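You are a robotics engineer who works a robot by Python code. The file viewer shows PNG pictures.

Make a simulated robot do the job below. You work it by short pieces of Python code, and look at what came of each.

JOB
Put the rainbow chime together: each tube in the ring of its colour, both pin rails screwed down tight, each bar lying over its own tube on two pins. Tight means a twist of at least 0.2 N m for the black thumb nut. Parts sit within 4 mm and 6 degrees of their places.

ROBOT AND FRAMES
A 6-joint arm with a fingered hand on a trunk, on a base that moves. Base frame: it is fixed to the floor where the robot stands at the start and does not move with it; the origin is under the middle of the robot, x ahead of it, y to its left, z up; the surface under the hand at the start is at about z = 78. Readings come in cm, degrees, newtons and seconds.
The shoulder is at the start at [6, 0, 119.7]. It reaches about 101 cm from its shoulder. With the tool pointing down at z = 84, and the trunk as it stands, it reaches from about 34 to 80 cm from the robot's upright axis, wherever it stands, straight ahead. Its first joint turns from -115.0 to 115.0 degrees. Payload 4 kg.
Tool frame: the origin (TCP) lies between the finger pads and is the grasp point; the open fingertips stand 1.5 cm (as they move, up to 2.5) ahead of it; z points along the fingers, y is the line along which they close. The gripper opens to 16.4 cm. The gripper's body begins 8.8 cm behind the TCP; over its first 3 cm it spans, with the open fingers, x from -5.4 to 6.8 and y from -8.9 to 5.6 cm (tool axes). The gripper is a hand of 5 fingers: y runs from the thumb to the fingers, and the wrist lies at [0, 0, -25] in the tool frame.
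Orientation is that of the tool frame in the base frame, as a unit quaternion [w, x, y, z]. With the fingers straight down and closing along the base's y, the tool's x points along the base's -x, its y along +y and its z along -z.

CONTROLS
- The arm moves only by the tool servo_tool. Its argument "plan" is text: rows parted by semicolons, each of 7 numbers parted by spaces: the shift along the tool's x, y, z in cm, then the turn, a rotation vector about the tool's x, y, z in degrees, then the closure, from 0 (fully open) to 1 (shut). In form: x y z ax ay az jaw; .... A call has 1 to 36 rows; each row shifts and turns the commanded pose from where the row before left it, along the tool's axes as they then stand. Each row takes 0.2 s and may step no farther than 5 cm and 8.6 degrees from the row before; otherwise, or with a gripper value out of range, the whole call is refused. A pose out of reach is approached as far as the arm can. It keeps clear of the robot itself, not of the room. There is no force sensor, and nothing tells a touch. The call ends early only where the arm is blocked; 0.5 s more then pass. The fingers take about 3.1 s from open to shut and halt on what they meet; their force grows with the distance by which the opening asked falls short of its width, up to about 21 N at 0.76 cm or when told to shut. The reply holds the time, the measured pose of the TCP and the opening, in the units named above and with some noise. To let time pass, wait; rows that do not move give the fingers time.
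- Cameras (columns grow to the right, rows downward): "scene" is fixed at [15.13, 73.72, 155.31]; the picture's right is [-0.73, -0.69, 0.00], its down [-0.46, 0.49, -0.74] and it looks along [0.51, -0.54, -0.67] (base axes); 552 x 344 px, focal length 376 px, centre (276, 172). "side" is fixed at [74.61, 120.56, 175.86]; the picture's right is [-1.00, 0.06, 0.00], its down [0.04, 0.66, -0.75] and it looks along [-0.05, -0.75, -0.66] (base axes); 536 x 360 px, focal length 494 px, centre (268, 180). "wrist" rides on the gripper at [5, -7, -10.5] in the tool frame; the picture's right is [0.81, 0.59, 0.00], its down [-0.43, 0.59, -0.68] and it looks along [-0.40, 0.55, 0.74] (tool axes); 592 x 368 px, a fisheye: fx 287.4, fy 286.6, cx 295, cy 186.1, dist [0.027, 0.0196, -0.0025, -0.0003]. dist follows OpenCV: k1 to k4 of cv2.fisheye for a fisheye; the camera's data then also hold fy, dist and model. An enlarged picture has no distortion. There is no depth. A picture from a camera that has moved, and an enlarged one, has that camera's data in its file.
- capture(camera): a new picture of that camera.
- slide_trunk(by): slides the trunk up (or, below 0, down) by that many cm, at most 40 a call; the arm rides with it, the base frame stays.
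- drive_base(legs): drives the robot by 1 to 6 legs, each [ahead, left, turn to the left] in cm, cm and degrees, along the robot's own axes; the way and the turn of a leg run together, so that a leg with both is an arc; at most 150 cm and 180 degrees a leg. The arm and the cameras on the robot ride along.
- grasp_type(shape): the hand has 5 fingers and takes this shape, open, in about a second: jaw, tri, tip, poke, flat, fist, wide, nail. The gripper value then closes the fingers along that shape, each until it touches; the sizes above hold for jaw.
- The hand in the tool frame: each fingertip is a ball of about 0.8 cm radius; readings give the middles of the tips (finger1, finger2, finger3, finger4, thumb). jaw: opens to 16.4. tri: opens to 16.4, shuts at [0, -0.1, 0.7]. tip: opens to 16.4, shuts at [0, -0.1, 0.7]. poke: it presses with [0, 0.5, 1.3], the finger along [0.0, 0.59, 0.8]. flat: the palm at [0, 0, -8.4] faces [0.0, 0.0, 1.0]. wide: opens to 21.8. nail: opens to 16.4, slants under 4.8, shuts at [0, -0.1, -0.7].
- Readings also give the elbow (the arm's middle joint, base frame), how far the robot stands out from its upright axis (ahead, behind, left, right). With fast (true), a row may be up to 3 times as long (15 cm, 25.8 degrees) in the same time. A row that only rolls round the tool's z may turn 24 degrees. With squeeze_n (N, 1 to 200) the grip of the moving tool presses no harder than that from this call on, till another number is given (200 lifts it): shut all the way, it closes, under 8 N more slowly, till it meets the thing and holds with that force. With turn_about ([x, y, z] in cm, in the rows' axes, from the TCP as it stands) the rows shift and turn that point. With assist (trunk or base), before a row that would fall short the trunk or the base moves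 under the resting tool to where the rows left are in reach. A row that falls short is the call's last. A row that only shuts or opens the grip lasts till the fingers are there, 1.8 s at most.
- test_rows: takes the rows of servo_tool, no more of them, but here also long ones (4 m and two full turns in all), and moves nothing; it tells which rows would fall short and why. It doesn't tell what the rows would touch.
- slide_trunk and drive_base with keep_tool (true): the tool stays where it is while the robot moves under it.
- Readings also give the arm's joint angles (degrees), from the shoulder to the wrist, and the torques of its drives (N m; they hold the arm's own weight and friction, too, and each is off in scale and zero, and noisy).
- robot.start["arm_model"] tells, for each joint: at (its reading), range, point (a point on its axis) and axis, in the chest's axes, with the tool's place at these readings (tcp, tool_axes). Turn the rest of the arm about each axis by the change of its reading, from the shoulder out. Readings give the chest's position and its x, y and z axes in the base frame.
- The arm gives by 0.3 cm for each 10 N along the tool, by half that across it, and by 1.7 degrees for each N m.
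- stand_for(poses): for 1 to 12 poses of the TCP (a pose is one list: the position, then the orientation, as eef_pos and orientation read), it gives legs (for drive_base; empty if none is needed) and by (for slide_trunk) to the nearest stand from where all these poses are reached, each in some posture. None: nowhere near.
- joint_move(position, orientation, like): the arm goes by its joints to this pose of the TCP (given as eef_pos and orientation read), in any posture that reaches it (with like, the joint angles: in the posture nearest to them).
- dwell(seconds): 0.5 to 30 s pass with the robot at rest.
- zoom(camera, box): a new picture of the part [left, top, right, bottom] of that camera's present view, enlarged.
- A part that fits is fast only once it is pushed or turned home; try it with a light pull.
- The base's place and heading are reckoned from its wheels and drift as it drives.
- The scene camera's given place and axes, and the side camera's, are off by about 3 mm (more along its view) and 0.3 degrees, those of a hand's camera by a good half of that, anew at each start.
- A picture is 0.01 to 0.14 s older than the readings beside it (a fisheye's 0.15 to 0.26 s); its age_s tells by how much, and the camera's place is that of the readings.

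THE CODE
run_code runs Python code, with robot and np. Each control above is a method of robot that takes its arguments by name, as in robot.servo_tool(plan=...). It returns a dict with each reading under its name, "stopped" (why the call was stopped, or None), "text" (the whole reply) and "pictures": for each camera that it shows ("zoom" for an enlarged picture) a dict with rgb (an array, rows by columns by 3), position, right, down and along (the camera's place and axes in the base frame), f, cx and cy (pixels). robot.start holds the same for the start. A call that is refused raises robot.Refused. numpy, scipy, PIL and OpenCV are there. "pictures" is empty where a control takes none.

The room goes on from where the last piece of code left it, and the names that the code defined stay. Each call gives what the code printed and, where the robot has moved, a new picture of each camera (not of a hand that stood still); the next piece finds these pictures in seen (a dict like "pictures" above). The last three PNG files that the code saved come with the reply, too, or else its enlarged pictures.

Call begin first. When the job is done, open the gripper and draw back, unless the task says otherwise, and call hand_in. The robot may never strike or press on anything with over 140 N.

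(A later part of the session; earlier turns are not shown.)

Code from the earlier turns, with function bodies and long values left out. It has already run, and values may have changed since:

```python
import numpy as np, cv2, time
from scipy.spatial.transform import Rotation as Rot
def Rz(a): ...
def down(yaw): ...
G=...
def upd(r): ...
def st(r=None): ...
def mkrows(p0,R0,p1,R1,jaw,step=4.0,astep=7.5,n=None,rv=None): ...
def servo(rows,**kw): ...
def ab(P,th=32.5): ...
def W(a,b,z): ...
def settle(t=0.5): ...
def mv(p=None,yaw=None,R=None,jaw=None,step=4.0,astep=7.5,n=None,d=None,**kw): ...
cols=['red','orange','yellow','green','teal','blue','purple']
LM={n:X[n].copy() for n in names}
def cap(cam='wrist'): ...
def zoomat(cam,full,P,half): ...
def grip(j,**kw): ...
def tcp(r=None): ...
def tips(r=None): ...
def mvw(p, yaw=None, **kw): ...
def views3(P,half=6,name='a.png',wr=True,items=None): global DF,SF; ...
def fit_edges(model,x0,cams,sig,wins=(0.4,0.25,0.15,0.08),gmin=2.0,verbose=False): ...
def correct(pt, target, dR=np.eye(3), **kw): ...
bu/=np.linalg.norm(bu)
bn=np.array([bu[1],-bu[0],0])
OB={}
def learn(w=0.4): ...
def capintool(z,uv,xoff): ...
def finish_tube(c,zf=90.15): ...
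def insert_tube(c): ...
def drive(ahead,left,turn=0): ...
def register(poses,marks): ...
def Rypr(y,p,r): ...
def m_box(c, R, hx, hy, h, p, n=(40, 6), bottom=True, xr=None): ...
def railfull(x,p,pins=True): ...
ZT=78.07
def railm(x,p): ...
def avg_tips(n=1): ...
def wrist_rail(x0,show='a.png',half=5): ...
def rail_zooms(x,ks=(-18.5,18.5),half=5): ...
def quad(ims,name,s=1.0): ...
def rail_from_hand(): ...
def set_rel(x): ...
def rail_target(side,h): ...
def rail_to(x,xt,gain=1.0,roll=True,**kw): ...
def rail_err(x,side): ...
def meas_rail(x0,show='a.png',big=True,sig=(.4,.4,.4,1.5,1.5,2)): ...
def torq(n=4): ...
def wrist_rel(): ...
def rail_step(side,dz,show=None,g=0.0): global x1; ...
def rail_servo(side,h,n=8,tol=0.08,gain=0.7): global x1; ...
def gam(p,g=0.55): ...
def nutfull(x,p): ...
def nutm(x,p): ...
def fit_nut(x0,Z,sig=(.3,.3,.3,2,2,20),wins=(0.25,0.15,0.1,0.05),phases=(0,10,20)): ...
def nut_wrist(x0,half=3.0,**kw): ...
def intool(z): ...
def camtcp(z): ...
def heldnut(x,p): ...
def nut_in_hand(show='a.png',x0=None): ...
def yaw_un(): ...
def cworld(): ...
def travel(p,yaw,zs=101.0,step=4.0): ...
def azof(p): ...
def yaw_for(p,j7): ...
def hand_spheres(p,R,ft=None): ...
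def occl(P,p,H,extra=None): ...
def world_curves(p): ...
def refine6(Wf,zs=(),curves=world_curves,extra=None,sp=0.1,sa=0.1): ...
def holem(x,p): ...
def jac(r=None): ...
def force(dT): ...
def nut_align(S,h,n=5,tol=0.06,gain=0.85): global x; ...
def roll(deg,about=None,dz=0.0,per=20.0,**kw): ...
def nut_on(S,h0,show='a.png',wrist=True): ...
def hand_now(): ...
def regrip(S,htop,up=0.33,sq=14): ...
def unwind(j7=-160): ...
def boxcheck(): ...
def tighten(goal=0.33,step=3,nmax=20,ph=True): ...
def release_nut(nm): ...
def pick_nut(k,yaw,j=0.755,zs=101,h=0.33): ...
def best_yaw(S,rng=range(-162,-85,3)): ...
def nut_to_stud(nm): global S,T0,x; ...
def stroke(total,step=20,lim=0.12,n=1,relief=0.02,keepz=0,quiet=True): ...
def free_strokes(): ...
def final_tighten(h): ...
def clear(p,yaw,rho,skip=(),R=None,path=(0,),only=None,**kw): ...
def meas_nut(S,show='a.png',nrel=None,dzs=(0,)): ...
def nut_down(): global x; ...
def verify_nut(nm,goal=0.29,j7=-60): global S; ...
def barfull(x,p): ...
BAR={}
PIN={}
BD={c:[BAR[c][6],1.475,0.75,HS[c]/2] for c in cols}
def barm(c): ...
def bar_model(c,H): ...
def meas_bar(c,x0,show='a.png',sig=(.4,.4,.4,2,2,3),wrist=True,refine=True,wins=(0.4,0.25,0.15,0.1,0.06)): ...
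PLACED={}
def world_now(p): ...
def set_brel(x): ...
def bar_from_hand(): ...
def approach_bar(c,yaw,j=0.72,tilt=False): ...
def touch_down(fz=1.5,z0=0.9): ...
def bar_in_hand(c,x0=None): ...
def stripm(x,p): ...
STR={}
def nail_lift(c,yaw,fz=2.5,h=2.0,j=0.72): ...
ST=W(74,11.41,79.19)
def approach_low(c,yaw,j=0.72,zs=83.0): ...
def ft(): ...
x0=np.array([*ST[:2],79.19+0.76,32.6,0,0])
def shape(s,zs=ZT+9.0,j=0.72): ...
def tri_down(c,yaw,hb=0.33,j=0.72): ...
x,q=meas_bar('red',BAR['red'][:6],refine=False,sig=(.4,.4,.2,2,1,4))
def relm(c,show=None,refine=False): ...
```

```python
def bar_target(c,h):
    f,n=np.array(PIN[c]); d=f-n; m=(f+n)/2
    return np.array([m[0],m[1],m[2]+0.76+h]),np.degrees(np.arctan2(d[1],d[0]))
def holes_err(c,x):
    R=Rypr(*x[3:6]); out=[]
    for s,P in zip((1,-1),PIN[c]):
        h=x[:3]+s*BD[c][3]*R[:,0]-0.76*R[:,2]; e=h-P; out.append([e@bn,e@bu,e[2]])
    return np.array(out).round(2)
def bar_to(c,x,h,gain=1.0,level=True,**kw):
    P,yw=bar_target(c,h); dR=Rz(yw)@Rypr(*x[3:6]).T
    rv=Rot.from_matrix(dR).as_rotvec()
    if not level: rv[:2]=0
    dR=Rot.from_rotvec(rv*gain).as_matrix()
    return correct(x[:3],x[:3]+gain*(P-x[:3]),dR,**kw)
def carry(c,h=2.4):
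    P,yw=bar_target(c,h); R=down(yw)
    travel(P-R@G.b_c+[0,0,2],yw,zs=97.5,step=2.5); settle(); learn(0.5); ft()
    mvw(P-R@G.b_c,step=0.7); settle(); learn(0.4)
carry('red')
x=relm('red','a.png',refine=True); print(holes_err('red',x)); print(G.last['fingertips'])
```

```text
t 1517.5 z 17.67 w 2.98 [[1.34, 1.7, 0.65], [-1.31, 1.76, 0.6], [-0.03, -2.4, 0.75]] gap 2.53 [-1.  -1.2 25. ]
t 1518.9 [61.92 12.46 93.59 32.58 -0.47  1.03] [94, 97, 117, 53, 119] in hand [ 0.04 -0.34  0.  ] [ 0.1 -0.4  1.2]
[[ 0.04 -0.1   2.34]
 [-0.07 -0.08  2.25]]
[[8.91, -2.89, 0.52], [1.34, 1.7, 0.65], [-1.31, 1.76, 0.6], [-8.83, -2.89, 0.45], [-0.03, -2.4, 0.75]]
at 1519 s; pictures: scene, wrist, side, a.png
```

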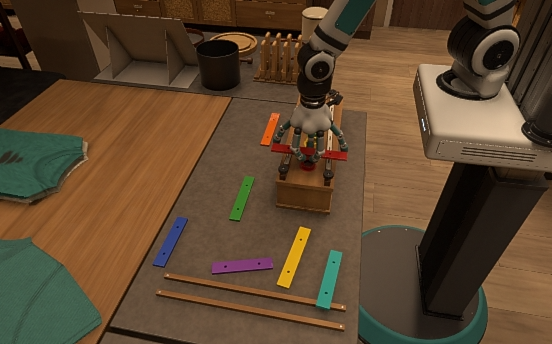

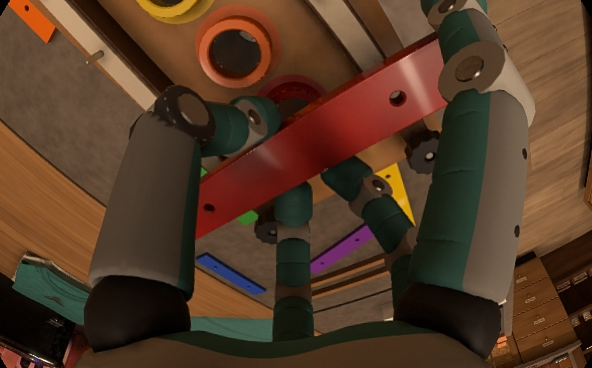

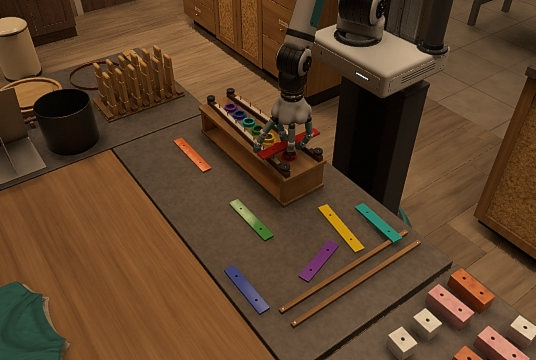

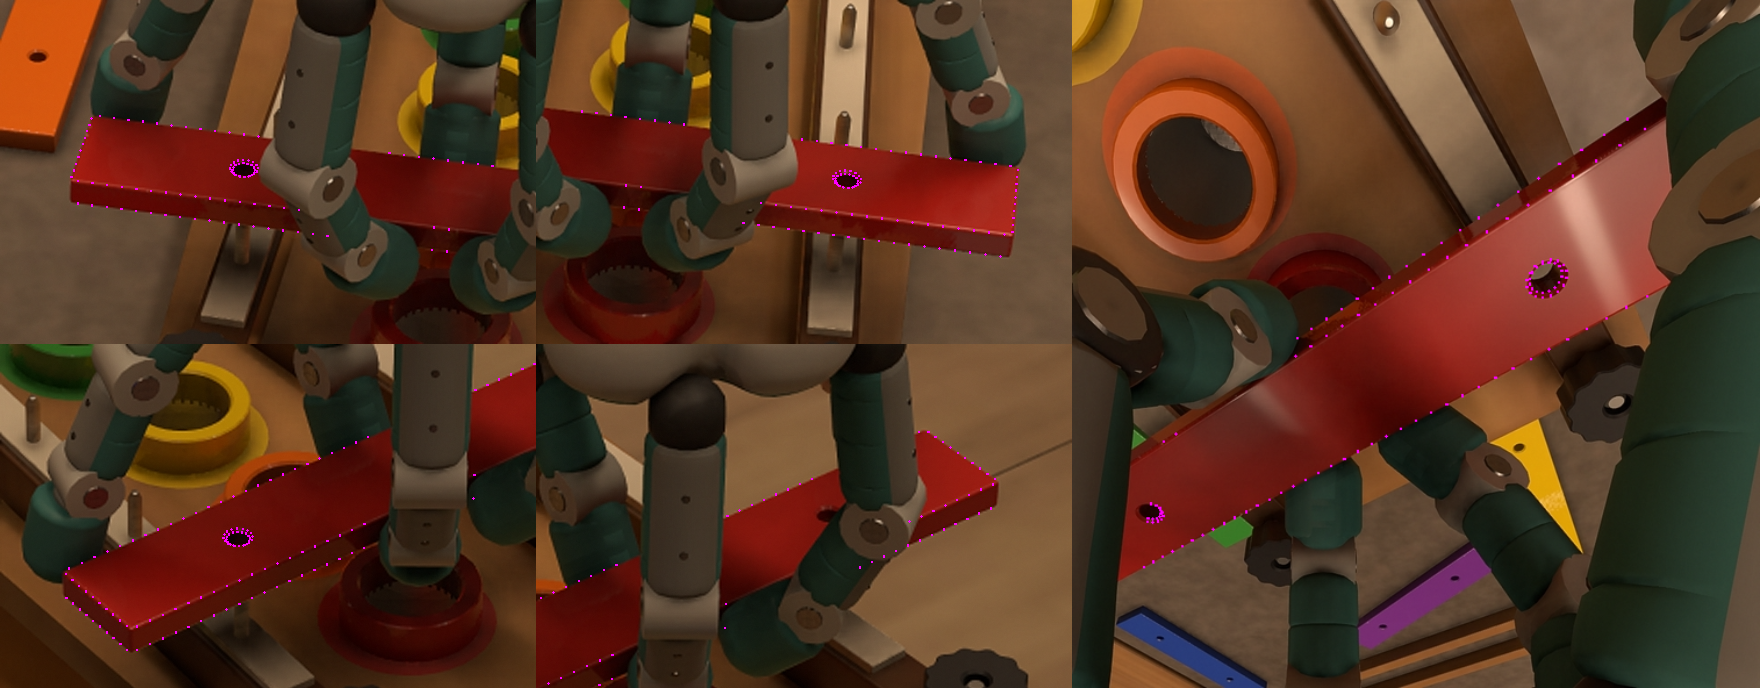

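```python
def bar_align(c,x,h=1.55,tol=0.11,n=4):
    for i in range(n):
        bar_to(c,x,h,step=0.5); settle(); x=relm(c,'a.png',refine=True); e=holes_err(c,x); print(e.tolist())
        if np.linalg.norm(e[:,:2],axis=1).max()<tol: break
    return x
def bar_down(c,x,hs=(1.25,1.0,0.75,0.5),fmax=2.5):
    G.T0=torq(3)
    for h in hs:
        e=holes_err(c,x); m=e.mean(0); lat=-(m[0]*bn+m[1]*bu)*0.6 if np.hypot(*m[:2])>0.05 else np.zeros(3)
        mv(d=lat+[0,0,max(h-m[2],-0.4)]); T=torq(2); F=force(T-G.T0)
        x=relm(c,'b.png',refine=True); print('   F',F.round(1),'dT',(T-G.T0)[3:].round(2),holes_err(c,x).tolist())
        if F[2]>fmax or abs(x[4])>2.5 or abs(x[5])>6: print('STOP'); return x,False
    return x,True
x=bar_align('red',x)
x,ok=bar_down('red',x); print(ok)
```

```text
t 1520.1 [61.98 12.55 92.9  32.57  0.29  0.93] [94, 99, 117, 52, 103] in hand [ 0.03 -0.35 -0.01] [ 0.1 -0.   1.8]
[[0.13, -0.06, 1.58], [0.02, -0.03, 1.64]]
t 1521.2 [61.78 12.63 92.86 32.2   0.56  0.1 ] [93, 98, 118, 50, 115] in hand [ 0.03 -0.34 -0.01] [-0.3  0.4  1.9]
[[0.01, 0.07, 1.51], [-0.1, 0.16, 1.62]]
t 1522.3 [61.81 12.66 92.77 32.72 -1.64 -1.37] [101, 104, 112, 51, 113] in hand [ 0.05 -0.3   0.  ] [-0.3 -1.5  0.5]
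[[0.07, 0.11, 1.63], [-0.03, 0.11, 1.32]]
t 1523.3 [61.97 12.49 92.84 32.69 -0.47 -0.25] [96, 98, 114, 53, 118] in hand [ 0.04 -0.29  0.02] [-0.3 -1.4  0.5]
[[0.1, -0.11, 1.59], [-0.01, -0.11, 1.5]]
t 1526.5 [61.84 12.62 92.53 32.73  1.18 -1.49] [95, 101, 119, 52, 97] in hand [ 0.01 -0.21  0.02] [-0.2  0.2 -0.8]
   F [ 0.  -0.  -0.1] dT [ 0.01 -0.01 -0.    0.01] [[0.04, 0.06, 1.12], [-0.07, 0.05, 1.34]]
t 1527.9 [61.84 12.6  92.29 33.29  1.03 -1.11] [90, 95, 115, 48, 108] in hand [ 0.03 -0.21  0.02] [ 0.3  0.1 -0.4]
   F [0.1 0.  0. ] dT [0.15 0.01 0.   0.  ] [[0.03, 0.1, 0.9], [-0.07, -0.02, 1.1]]
t 1529.5 [61.86 12.59 91.99 33.29  1.12 -1.12] [92, 93, 116, 48, 106] in hand [ 0.04 -0.21  0.02] [ 0.3  0.1 -0.4]
   F [ 0.1  0.  -0.2] dT [0.15 0.01 0.02 0.  ] [[0.04, 0.08, 0.58], [-0.07, -0.04, 0.8]]
t 1531.9 [61.89 12.55 91.43 32.41  0.76  0.39] [86, 97, 109, 51, 85] in hand [-0.02 -0.23  0.28] [-0.6 -0.2  1.2]
   F [ 0.2  0.1 -0. ] dT [ 0.28  0.02  0.03 -0.02] [[0.05, -0.03, 0.06], [-0.06, 0.02, 0.21]]
True
at 1532 s; pictures: scene, wrist, side, a.png, b.png
```

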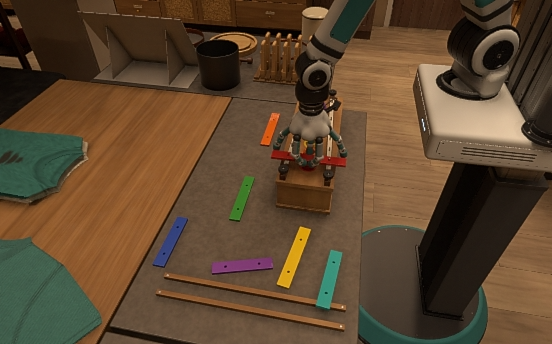

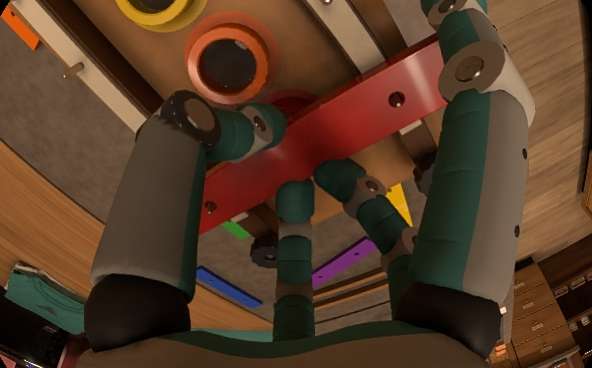

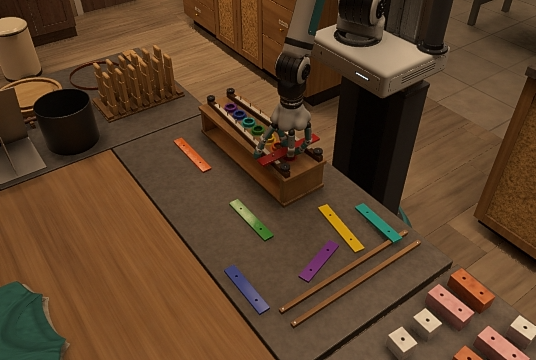

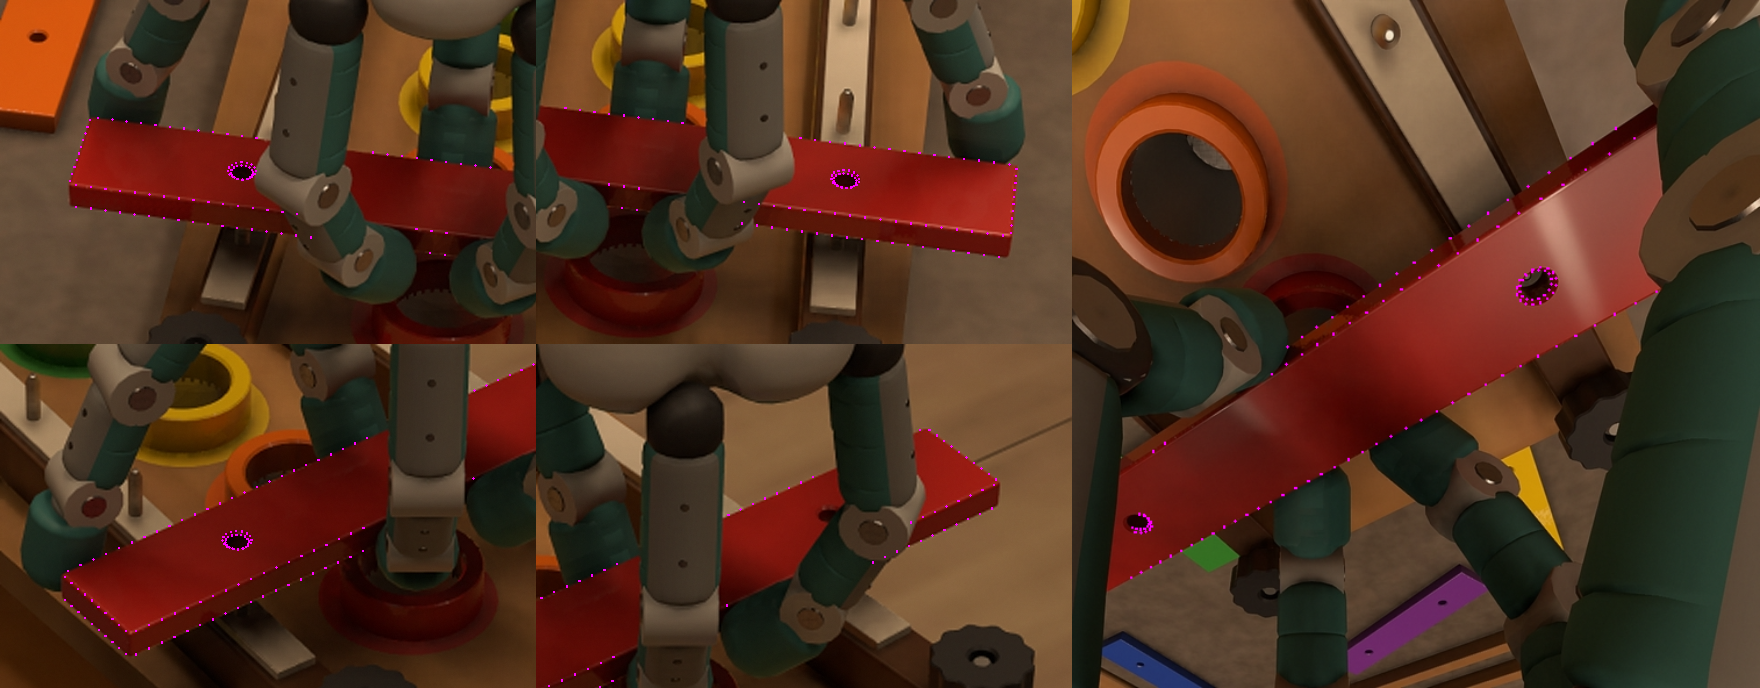

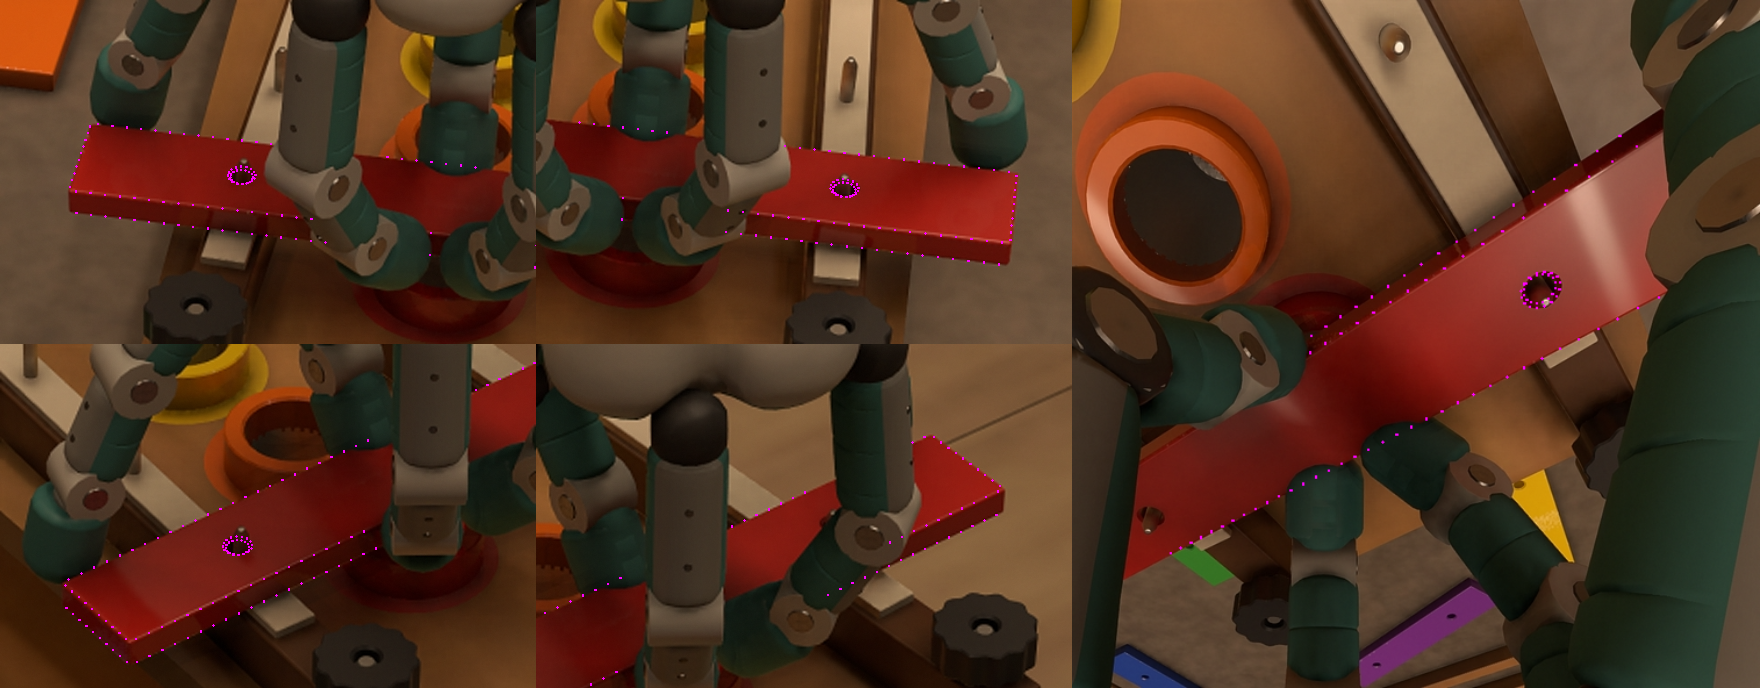

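```python
ft(); print(G.last['fingertips'])
grip(0.74); ft(); mv(d=(0,0,3.0),step=1.0); settle()
P,yw=bar_target('red',0); x,q=meas_bar('red',np.array([*P,yw,0,0]),refine=True); print(x,q,holes_err('red',x))
```

```text
t 1531.9 z 13.73 w 2.6 [[0.99, 1.48, 0.51], [-1.15, 1.48, 0.61], [0.03, -2.01, 0.59]] gap 1.89 [0.3 0.  0.3]
[[8.91, -2.89, 0.52], [0.99, 1.48, 0.51], [-1.15, 1.48, 0.61], [-8.83, -2.89, 0.45], [0.03, -2.01, 0.59]]
t 1533.6 z 13.76 w 4.18 [[1.74, 2.25, 0.73], [-1.74, 2.29, 0.6], [-0.03, -2.87, 0.73]] gap 3.54 [ 0.1 -0.   1.4]
[61.914 12.531 91.34  32.329  0.026 -0.08 ] [119, 122, 136, 85, 132] [[ 0.07 -0.08  0.04]
 [-0.04 -0.01  0.05]]
at 1535 s; pictures: scene, wrist, side, a.png
```

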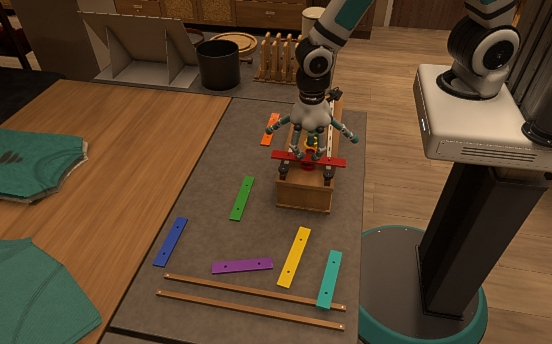

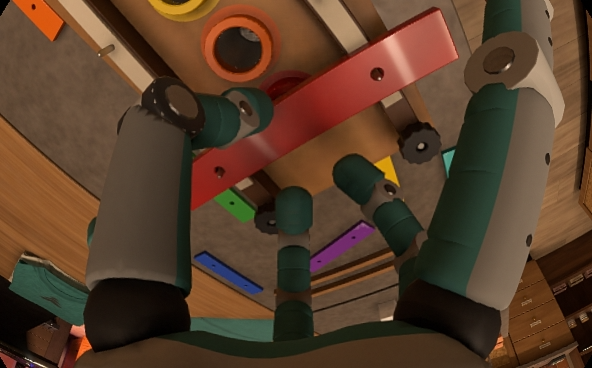

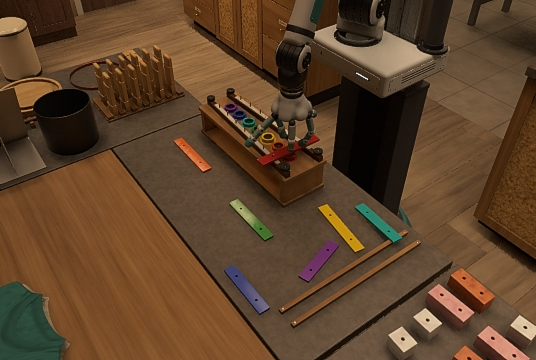

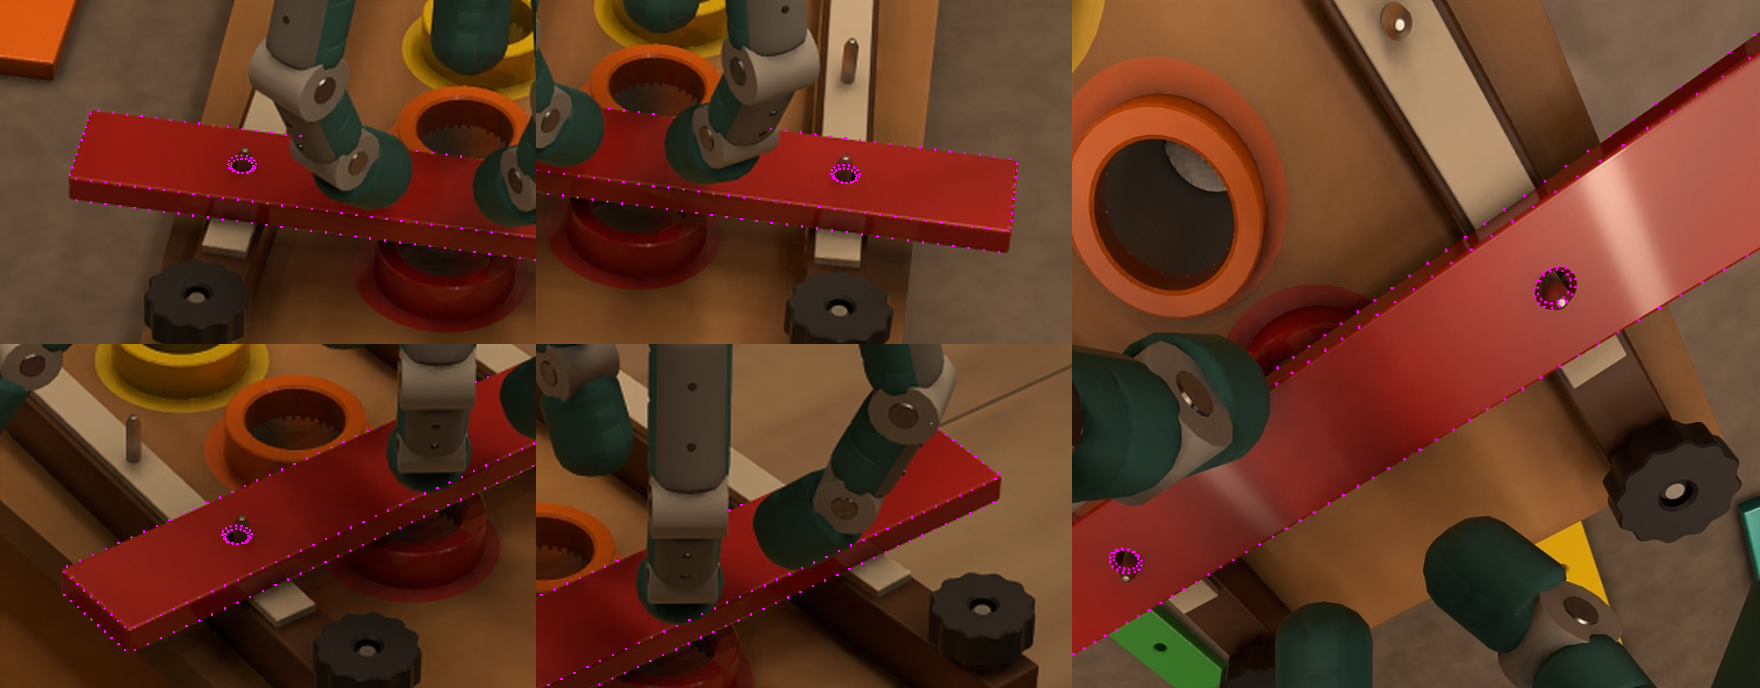

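```python
def set_placed(c,x):
    PLACED[c]=x.copy(); OB['bar_'+c]=('box',np.array([x[0],x[1],x[2]-0.38]),x[3],[BD[c][0],1.48,0.38])
set_placed('red',x)
print(list(LM))
travel(W(68,-22,101),33)
drive(0.3,12.0)
print(G.TR[:2,:2],G.Tp)
marks=[k for k in LM if k.startswith('bar_') and not k.startswith(('bar_red','bar_teal'))]; print(marks)
register([(72,-14,96,33),(70,-2,92,33),(62,-2,92,33),(80,-4,92,33)],marks)
print(G.TR[:2,:2],G.Tp)
```

```text
['ring_red', 'ring_orange', 'ring_yellow', 'ring_green', 'ring_teal', 'ring_blue', 'ring_purple', 'tube_red', 'tube_teal', 'tube_yellow', 'tube_orange', 'tube_green', 'tube_purple', 'tube_blue', 'bar_blue0', 'bar_blue1', 'bar_red0', 'bar_red1', 'bar_purple0', 'bar_purple1', 'bar_yellow0', 'bar_yellow1', 'bar_teal0', 'bar_teal1', 'bar_green0', 'bar_green1', 'bar_orange0', 'bar_orange1']
stopped None [27.21, -12.27, 33.5]
base at [ 16.548 -25.068]
[[ 1.    -0.004]
 [ 0.004  1.   ]] [ 0.171 -0.089  0.057]
['bar_blue0', 'bar_blue1', 'bar_purple0', 'bar_purple1', 'bar_yellow0', 'bar_yellow1', 'bar_green0', 'bar_green1', 'bar_orange0', 'bar_orange1']
 bar_blue0(0.15 0.03) bar_blue1(0.16 -0.02) bar_green0(0.12 -0.05) bar_green1(0.15 -0.10)
 bar_blue0(0.30 -0.02) bar_purple0(0.21 -0.07) bar_purple1(0.17 -0.08)
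 bar_purple0(0.32 0.09) bar_purple1(0.27 0.06) bar_yellow0(0.21 0.07)
 bar_blue0(0.05 -0.03) bar_purple0(0.03 -0.02)
delta [-0.128  0.093 -0.109  0.103] median res 0.06034406119868152 12
[[ 1.    -0.005]
 [ 0.005  1.   ]] [ 0.076 -0.114 -0.052]
at 1546 s; pictures: scene, wrist, side, 3803_zoom.png, 3804_zoom.png, 3805_zoom.png
```

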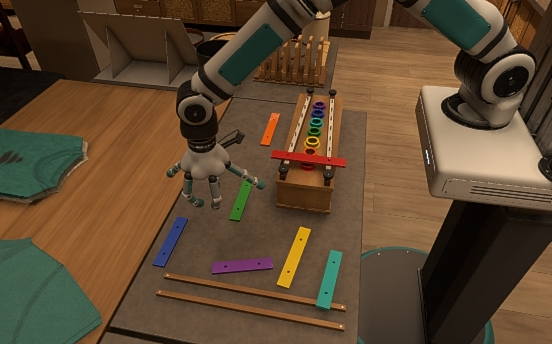

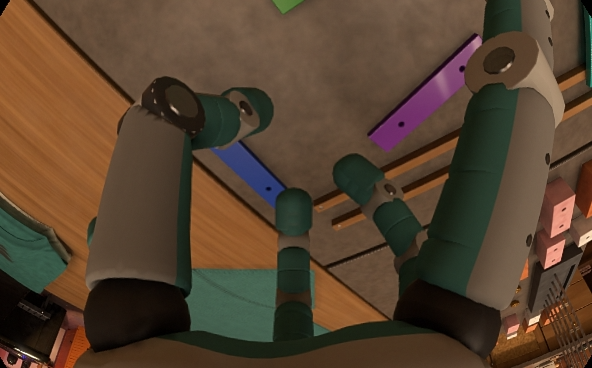

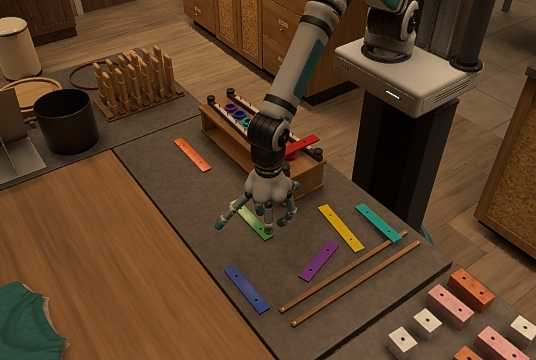

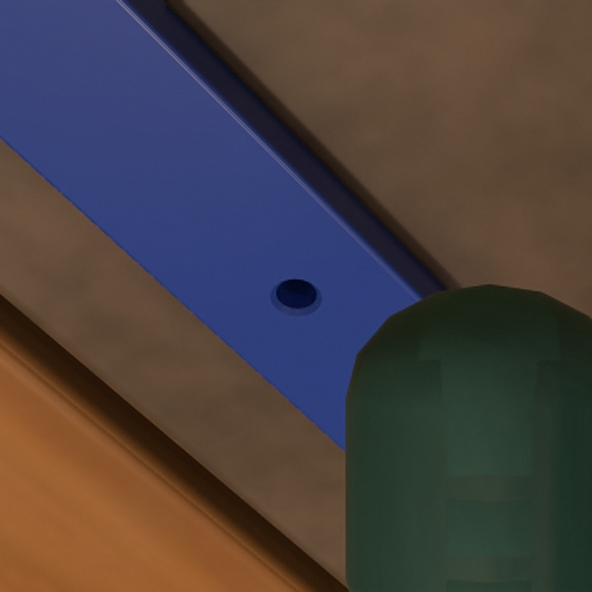

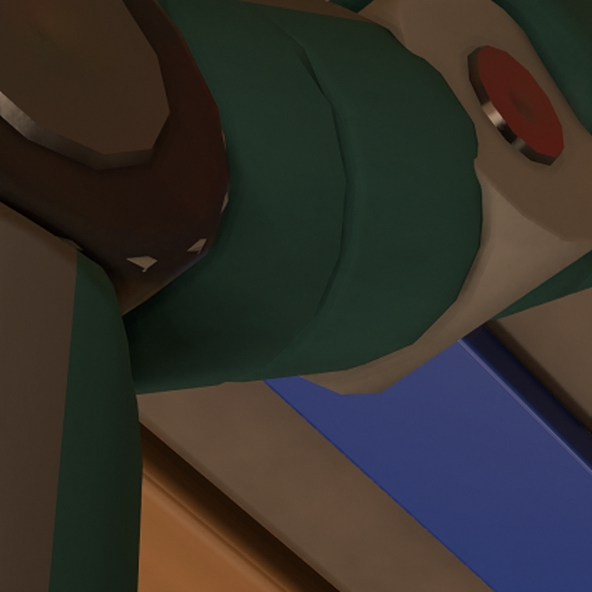

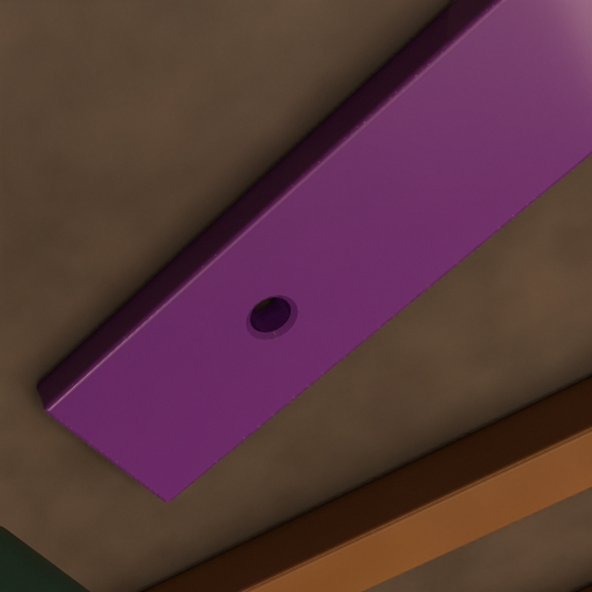

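```python
G.Tp[2]=0.04
for c in cols[1:]: print(c, ab(BAR[c][:3]).round(1), BAR[c][3])
print('az',azof(BAR['orange'][:3]))
P=BAR['orange'][:3].copy(); P[2]=ZT+1.5
print(clear(P,-237.6,[3.1]*5,skip=('bar_orange',),path=(0,3,6,10,15)))
shape('nail')
travel(W(78,-30,101),-150); st()
approach_low('orange',-237.56,zs=101); st()
views3(BAR['orange'][:3],14)
```

```text
orange [ 75.3 -51.2] 122.43870570060005
yellow [58.6 -0.2] 113.72444908860815
green [ 76.3 -16.9] 122.70336006498233
teal [49.6  4.7] 115.86249954194902
blue [90.2  1.4] 122.22451907470892
purple [70.4  5.1] 49.76843977871083
az 5.740385217599311
(2.83, 'f2', 'box')
nail 4.69 [[11.32, -3.56, -1.06], [1.77, 2.49, -0.82], [-1.85, 2.52, -0.74], [-11.27, -3.53, -1.13], [0.0, -3.11, -0.83]]
t 1559.9 pos [ 81.86  16.36 101.02] yaw -150.34 tilt 0.23 w 4.69 J [6.6, 30.8, 0.0, 97.3, -0.2, 51.9, 87.1] T [-0.71, -20.43, -0.08, -7.65, -0.12, 0.01, 0.04] 
seen-expected [-0.193  0.219 -0.028 -0.028 -0.003 -0.003] [(131, 304)]
t 1565.9 pos [90.56 -3.13 82.36] yaw 122.36 tilt 0.11 w 4.69 J [27.9, 54.1, 0.0, 88.4, 0.2, 37.5, 152.8] T [-0.4, -24.34, -0.17, -6.31, -0.06, 0.06, 0.05]
at 1566 s; pictures: scene, wrist, side, a.png
```

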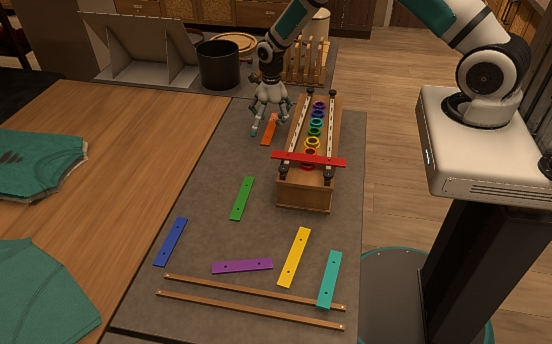

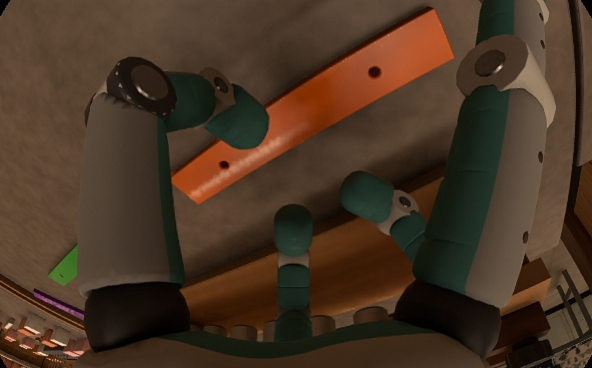

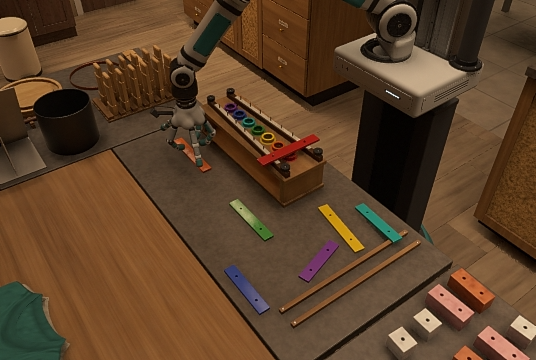

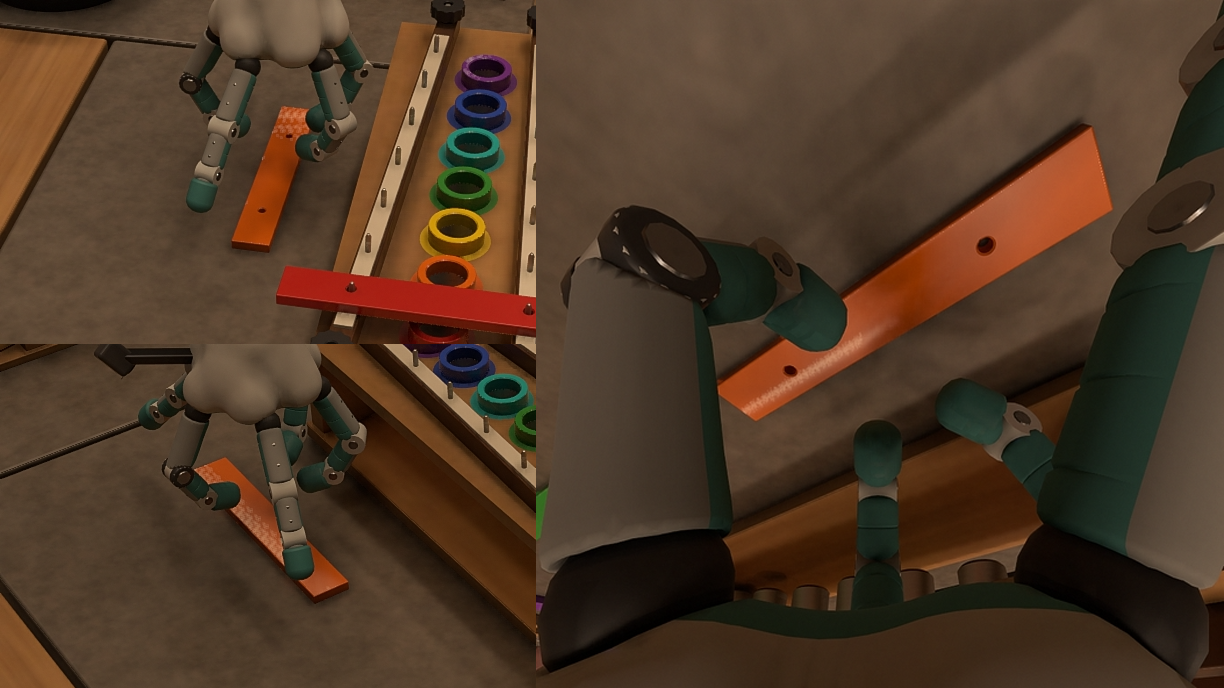

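```python
G.gp+=np.array([-0.09,0.11,0])
touch_down(2.5); ft()
grip(0.82,squeeze_n=200); ft()
for i in range(2): settle(); ft()
print(G.last['fingertips'])
x,q=meas_bar('orange',BAR['orange'][:6],refine=False,sig=(.4,.4,.3,2,2,6),show=None); set_brel(x); print(x,q,G.b_c)
def relm(c,show=None,refine=False):
    x,q=meas_bar(c,bar_from_hand(),refine=refine,sig=(.4,.4,.3,2,2,6),show=show); set_brel(x)
    print('t',G.last['time'],x.round(2),q,'in hand',G.b_c.round(2),Rot.from_matrix(down(0)@G.b_R).as_euler('ZYX',degrees=True).round(1),'w',G.last['gripper_width']); return x
mv(d=(0,0,0.7),step=0.35); ft(); relm('orange')
for i in range(3): settle(4); ft(); relm('orange','a.png')
print(G.last['fingertips'])
```

```text
z 0.89 [-0.2  0.1 -0. ]
  z 0.74 [-0.1  0.2 -0.1]
  z 0.70 [-0.1  0.  -0.1]
  z 0.54 [-0.   0.  -0.1]
  z 0.54 [-0.1 -0.1 -0.1]
  z 0.51 [ 0.  -0.  -0.2]
  z 0.28 [-0.1 -0.  -0.1]
  z 0.15 [-0.  -0.  -0.2]
  z 0.06 [-0.1 -0.  -0.1]
  z 0.01 [ 0.3 -0.4  2.2]
t 1584.3 z 0.01 w 4.75 [[1.77, 2.49, -0.82], [-1.84, 2.57, -0.81], [0.0, -3.11, -0.83]] gap 4.04 [ 0.4 -0.4  2.4]
t 1585.0 z -0.05 w 3.64 [[1.55, 2.11, -0.84], [-1.41, 2.1, -0.76], [0.06, -2.76, -0.86]] gap 3.27 [-0.4 -0.1  2.3]
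t 1585.5 z -0.03 w 3.41 [[1.23, 1.89, -0.93], [-1.19, 1.91, -0.89], [-0.05, -2.26, -0.86]] gap 2.56 [0.5 0.1 1.3]
t 1586.0 z 0.17 w 3.18 [[1.24, 1.93, -0.76], [-1.18, 1.84, -0.78], [0.03, -2.33, -0.81]] gap 2.61 [0.6 0.3 4.3]
[[10.62, -3.4, -0.54], [1.24, 1.93, -0.76], [-1.18, 1.84, -0.78], [-10.59, -3.37, -0.48], [0.03, -2.33, -0.81]]
[ 91.219  -2.639  78.95  122.723   0.264  -1.78 ] [113, 59, 55, 56, 85] [ 0.383 -0.159 -0.787]
t 1587.0 z 0.70 w 3.2 [[1.31, 1.8, -0.89], [-1.4, 1.75, -0.86], [-0.01, -2.44, -0.79]] gap 2.61 [0.7 0.1 1.6]
t 1587.0 [ 91.13  -2.58  79.41 122.65  -0.53  -6.45] [102, 51, 28, 18, 105] in hand [ 0.19 -0.28 -0.66] [-0.  -0.3 -6.3] w 3.2
t 1591.0 z 0.75 w 3.13 [[1.46, 1.94, -0.82], [-1.4, 1.75, -0.86], [-0.01, -2.44, -0.79]] gap 2.69 [ 1.  -0.2  2.7]
t 1591.0 [ 91.19  -2.62  79.38 122.58   0.27  -7.03] [100, 55, 43, 48, 141] in hand [ 0.2  -0.25 -0.64] [-0.2  0.2 -6.8] w 3.13
t 1595.0 z 0.75 w 3.13 [[1.43, 1.95, -0.75], [-1.44, 1.94, -0.82], [-0.01, -2.44, -0.79]] gap 2.78 [0.5 1.  2.6]
t 1595.0 [ 91.13  -2.62  79.35 122.56  -0.98  -8.25] [98, 56, 47, 45, 143] in hand [ 0.21 -0.21 -0.61] [-0.2 -1.  -8. ] w 3.13
t 1599.0 z 0.71 w 3.14 [[1.28, 1.86, -0.78], [-1.39, 1.8, -0.74], [-0.01, -2.44, -0.79]] gap 2.67 [1.1 0.5 3.5]
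t 1599.0 [ 91.15  -2.6   79.45 122.1    1.04  -8.04] [98, 62, 41, 29, 104] in hand [ 0.16 -0.22 -0.55] [-0.7  1.1 -7.8] w 3.14
[[9.47, -3.09, 0.22], [1.28, 1.86, -0.78], [-1.39, 1.8, -0.74], [-9.52, -3.07, 0.24], [-0.01, -2.44, -0.79]]
at 1599 s; pictures: scene, wrist, side, a.png
```

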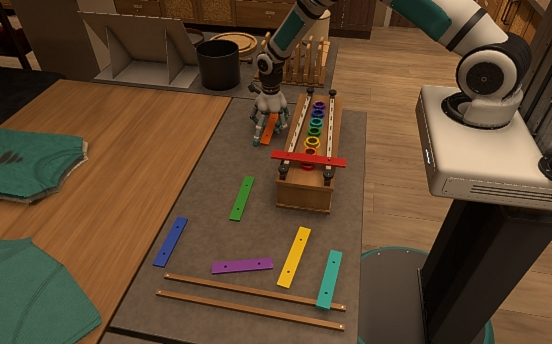

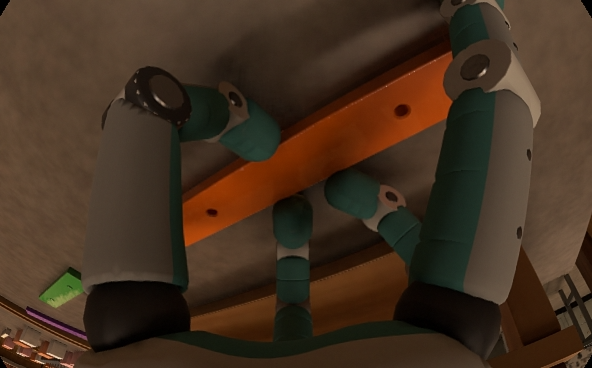

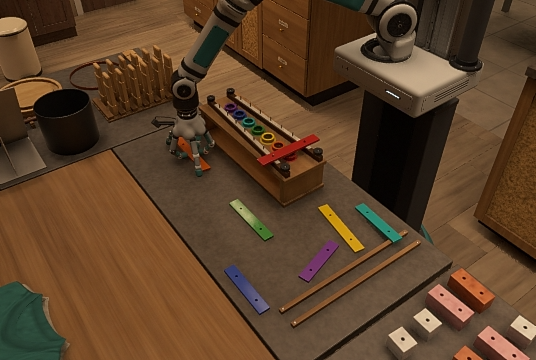

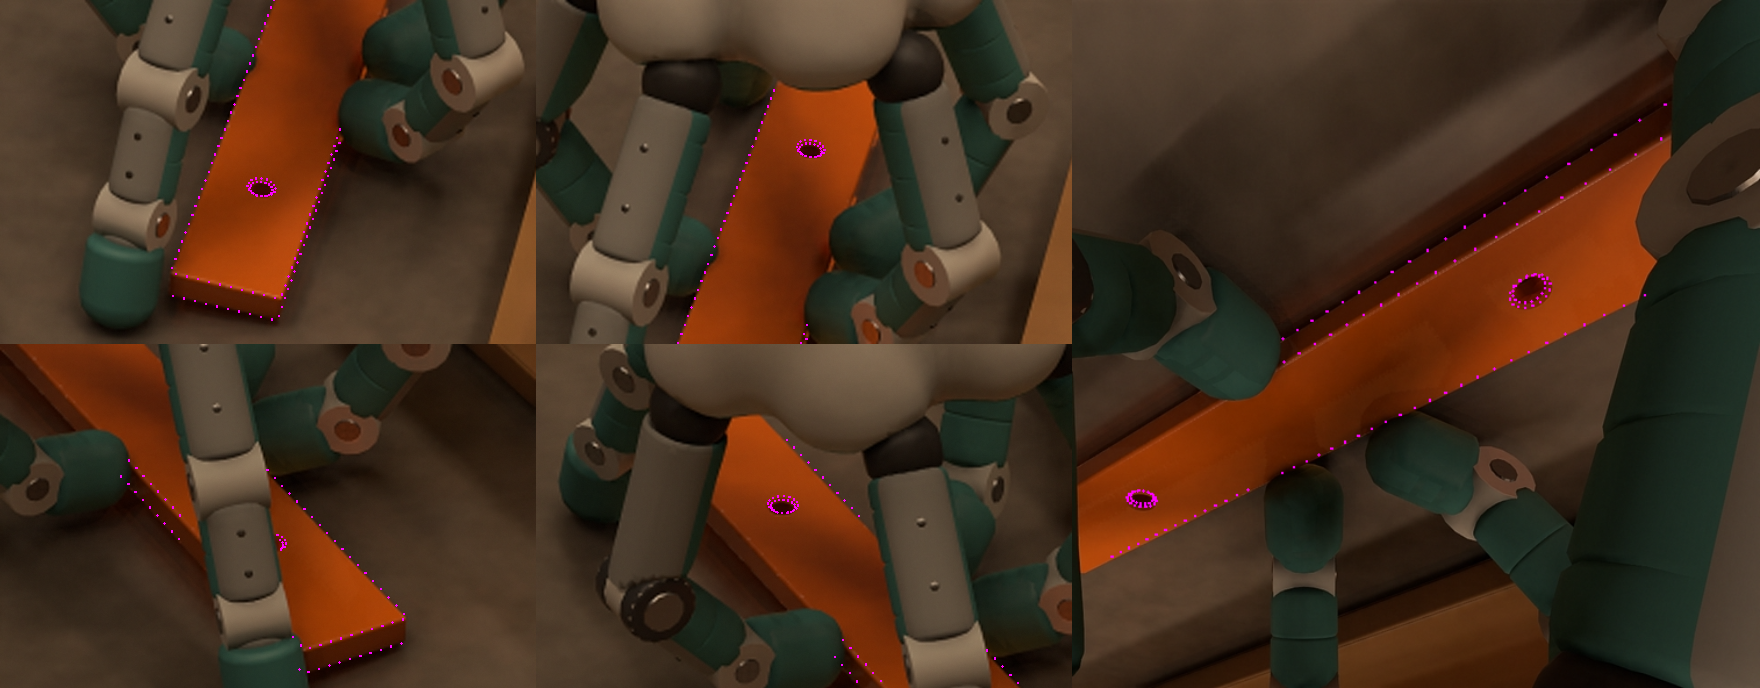

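```python
def path(wps,step=3.0,**kw):
    rows=[]; p,R=G.cp,G.cR; dy=np.degrees(np.arctan2(G.TR[1,0],G.TR[0,0]))
    for w in wps:
        p1=G.TR.T@(np.array(w[0],float)-G.Tp)-G.off; R1=down(w[1]-dy)
        rows+=list(mkrows(p,R,p1,R1,G.jaw,w[2] if len(w)>2 else step,7.5,None)); p,R=p1,R1
    assert len(rows)<=36,len(rows)
    r=servo(rows,**kw); G.cp,G.cR=p.copy(),R.copy(); return r
def nail_grip():
    grip(1.0,squeeze_n=5); settle(1.0); ft()
    assert 2.95<G.last['gripper_width']<3.45
def strip_pt(k,a): return W(a,STR[k][0]+(a-66.4)*np.tan(np.radians(STR[k][1]-32.5)),79.19)
mv(d=(0,0,-0.5),step=0.25); ft(); grip(0.72); settle(); mv(d=(0,0,1.0)); settle(); ft()
x,q=meas_bar('orange',BAR['orange'][:6],refine=False,sig=(.4,.4,.02,2,.02,.02),show=None); set_brel(x); print(x,q,G.b_c)
BAR['orange'][:6]=x
yw=x[3]-360; p,R=tcp(); G.gp=cworld()+R@np.array([G.b_c[0],G.b_c[1]+0.27,0])
mvw([*G.gp[:2],ZT+1.2],yaw=yw); touch_down(2.5,z0=0.5); ft()
nail_grip()
c0=cworld(); ST=strip_pt(2,72); ey=down(-147.58)[:,1]; E=ST+0.27*ey
path([([*c0[:2],ZT+2.3],yw,0.8),(W(79,-35,ZT+2.3),-220),(W(79.5,-12,ZT+2.4),-185),(W(76,2,ZT+2.8),-165),([*E[:2],ZT+2.8],-147.58,2.5)]); ft()
G.b_c=np.array([0,-0.27,-0.65]); G.b_R=down(0).T
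mvw([*E[:2],79.19+0.7],step=0.5); ft()
x=relm('orange','a.png'); print(ab(x[:3]),ab(ST)); st()
```

```text
t 1599.7 z 0.68 w 3.15 [[1.28, 1.86, -0.78], [-1.39, 1.8, -0.74], [-0.01, -2.44, -0.79]] gap 2.67 [-0.7 -0.5 12.1]
t 1602.8 z 1.09 w 4.73 [[1.78, 2.48, -0.84], [-1.81, 2.51, -0.69], [-0.04, -3.09, -0.78]] gap 3.98 [-0.   0.   0.4]
[ 91.274  -2.549  78.929 122.418   0.046  -0.012] [131, 76, 29, 32, 121] [ 0.159 -0.509  0.13 ]
  z 0.44 [ 0.  -0.1 -0. ]
  z 0.33 [ 0. -0.  0.]
  z 0.31 [ 0.  -0.1  0. ]
  z 0.24 [ 0.  -0.1  0. ]
  z 0.08 [ 0.  -0.1 -0. ]
  z 0.03 [-0.  -0.   0.1]
  z 0.05 [ 0.7 -0.4  2.4]
  z 0.04 [ 0.7 -0.9  4.7]
t 1617.8 z 0.04 w 4.72 [[1.81, 2.49, -0.62], [-1.78, 2.51, -0.7], [0.01, -3.25, -0.82]] gap 4.15 [ 0.8 -0.9  4.7]
t 1619.6 z -0.01 w 3.23 [[1.32, 1.83, -0.72], [-1.26, 1.79, -0.67], [0.09, -2.6, -0.8]] gap 2.81 [ 1.3 -0.4  4.6]
t 1626.5 z 2.94 w 3.05 [[1.29, 1.77, -0.75], [-1.36, 1.66, -0.75], [0.09, -2.6, -0.8]] gap 2.71 [ 0.2 -0.3 -3.4]
t 1627.2 z 1.90 w 3.05 [[1.29, 1.77, -0.75], [-1.36, 1.66, -0.75], [0.09, -2.6, -0.8]] gap 2.71 [ 0.3 -0.4 -4. ]
t 1627.2 [  52.36   52.06   80.81 -147.95    1.13   -2.39] [66, 61, 22, 55, 92] in hand [ 0.04 -0.46 -0.87] [-0.4  1.3 -2.2] w 3.05
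[72.13  15.776] [72.    15.818]
t 1627.2 pos [52.74 51.4  79.93] yaw -147.95 tilt 0.26 w 3.05 J [-37.6, 62.8, 0.0, 74.6, 0.5, 42.4, 128.6] T [-0.7, -27.27, -0.06, -7.63, -0.04, -0.03, 0.13]
at 1627 s; pictures: scene, wrist, side, a.png
```

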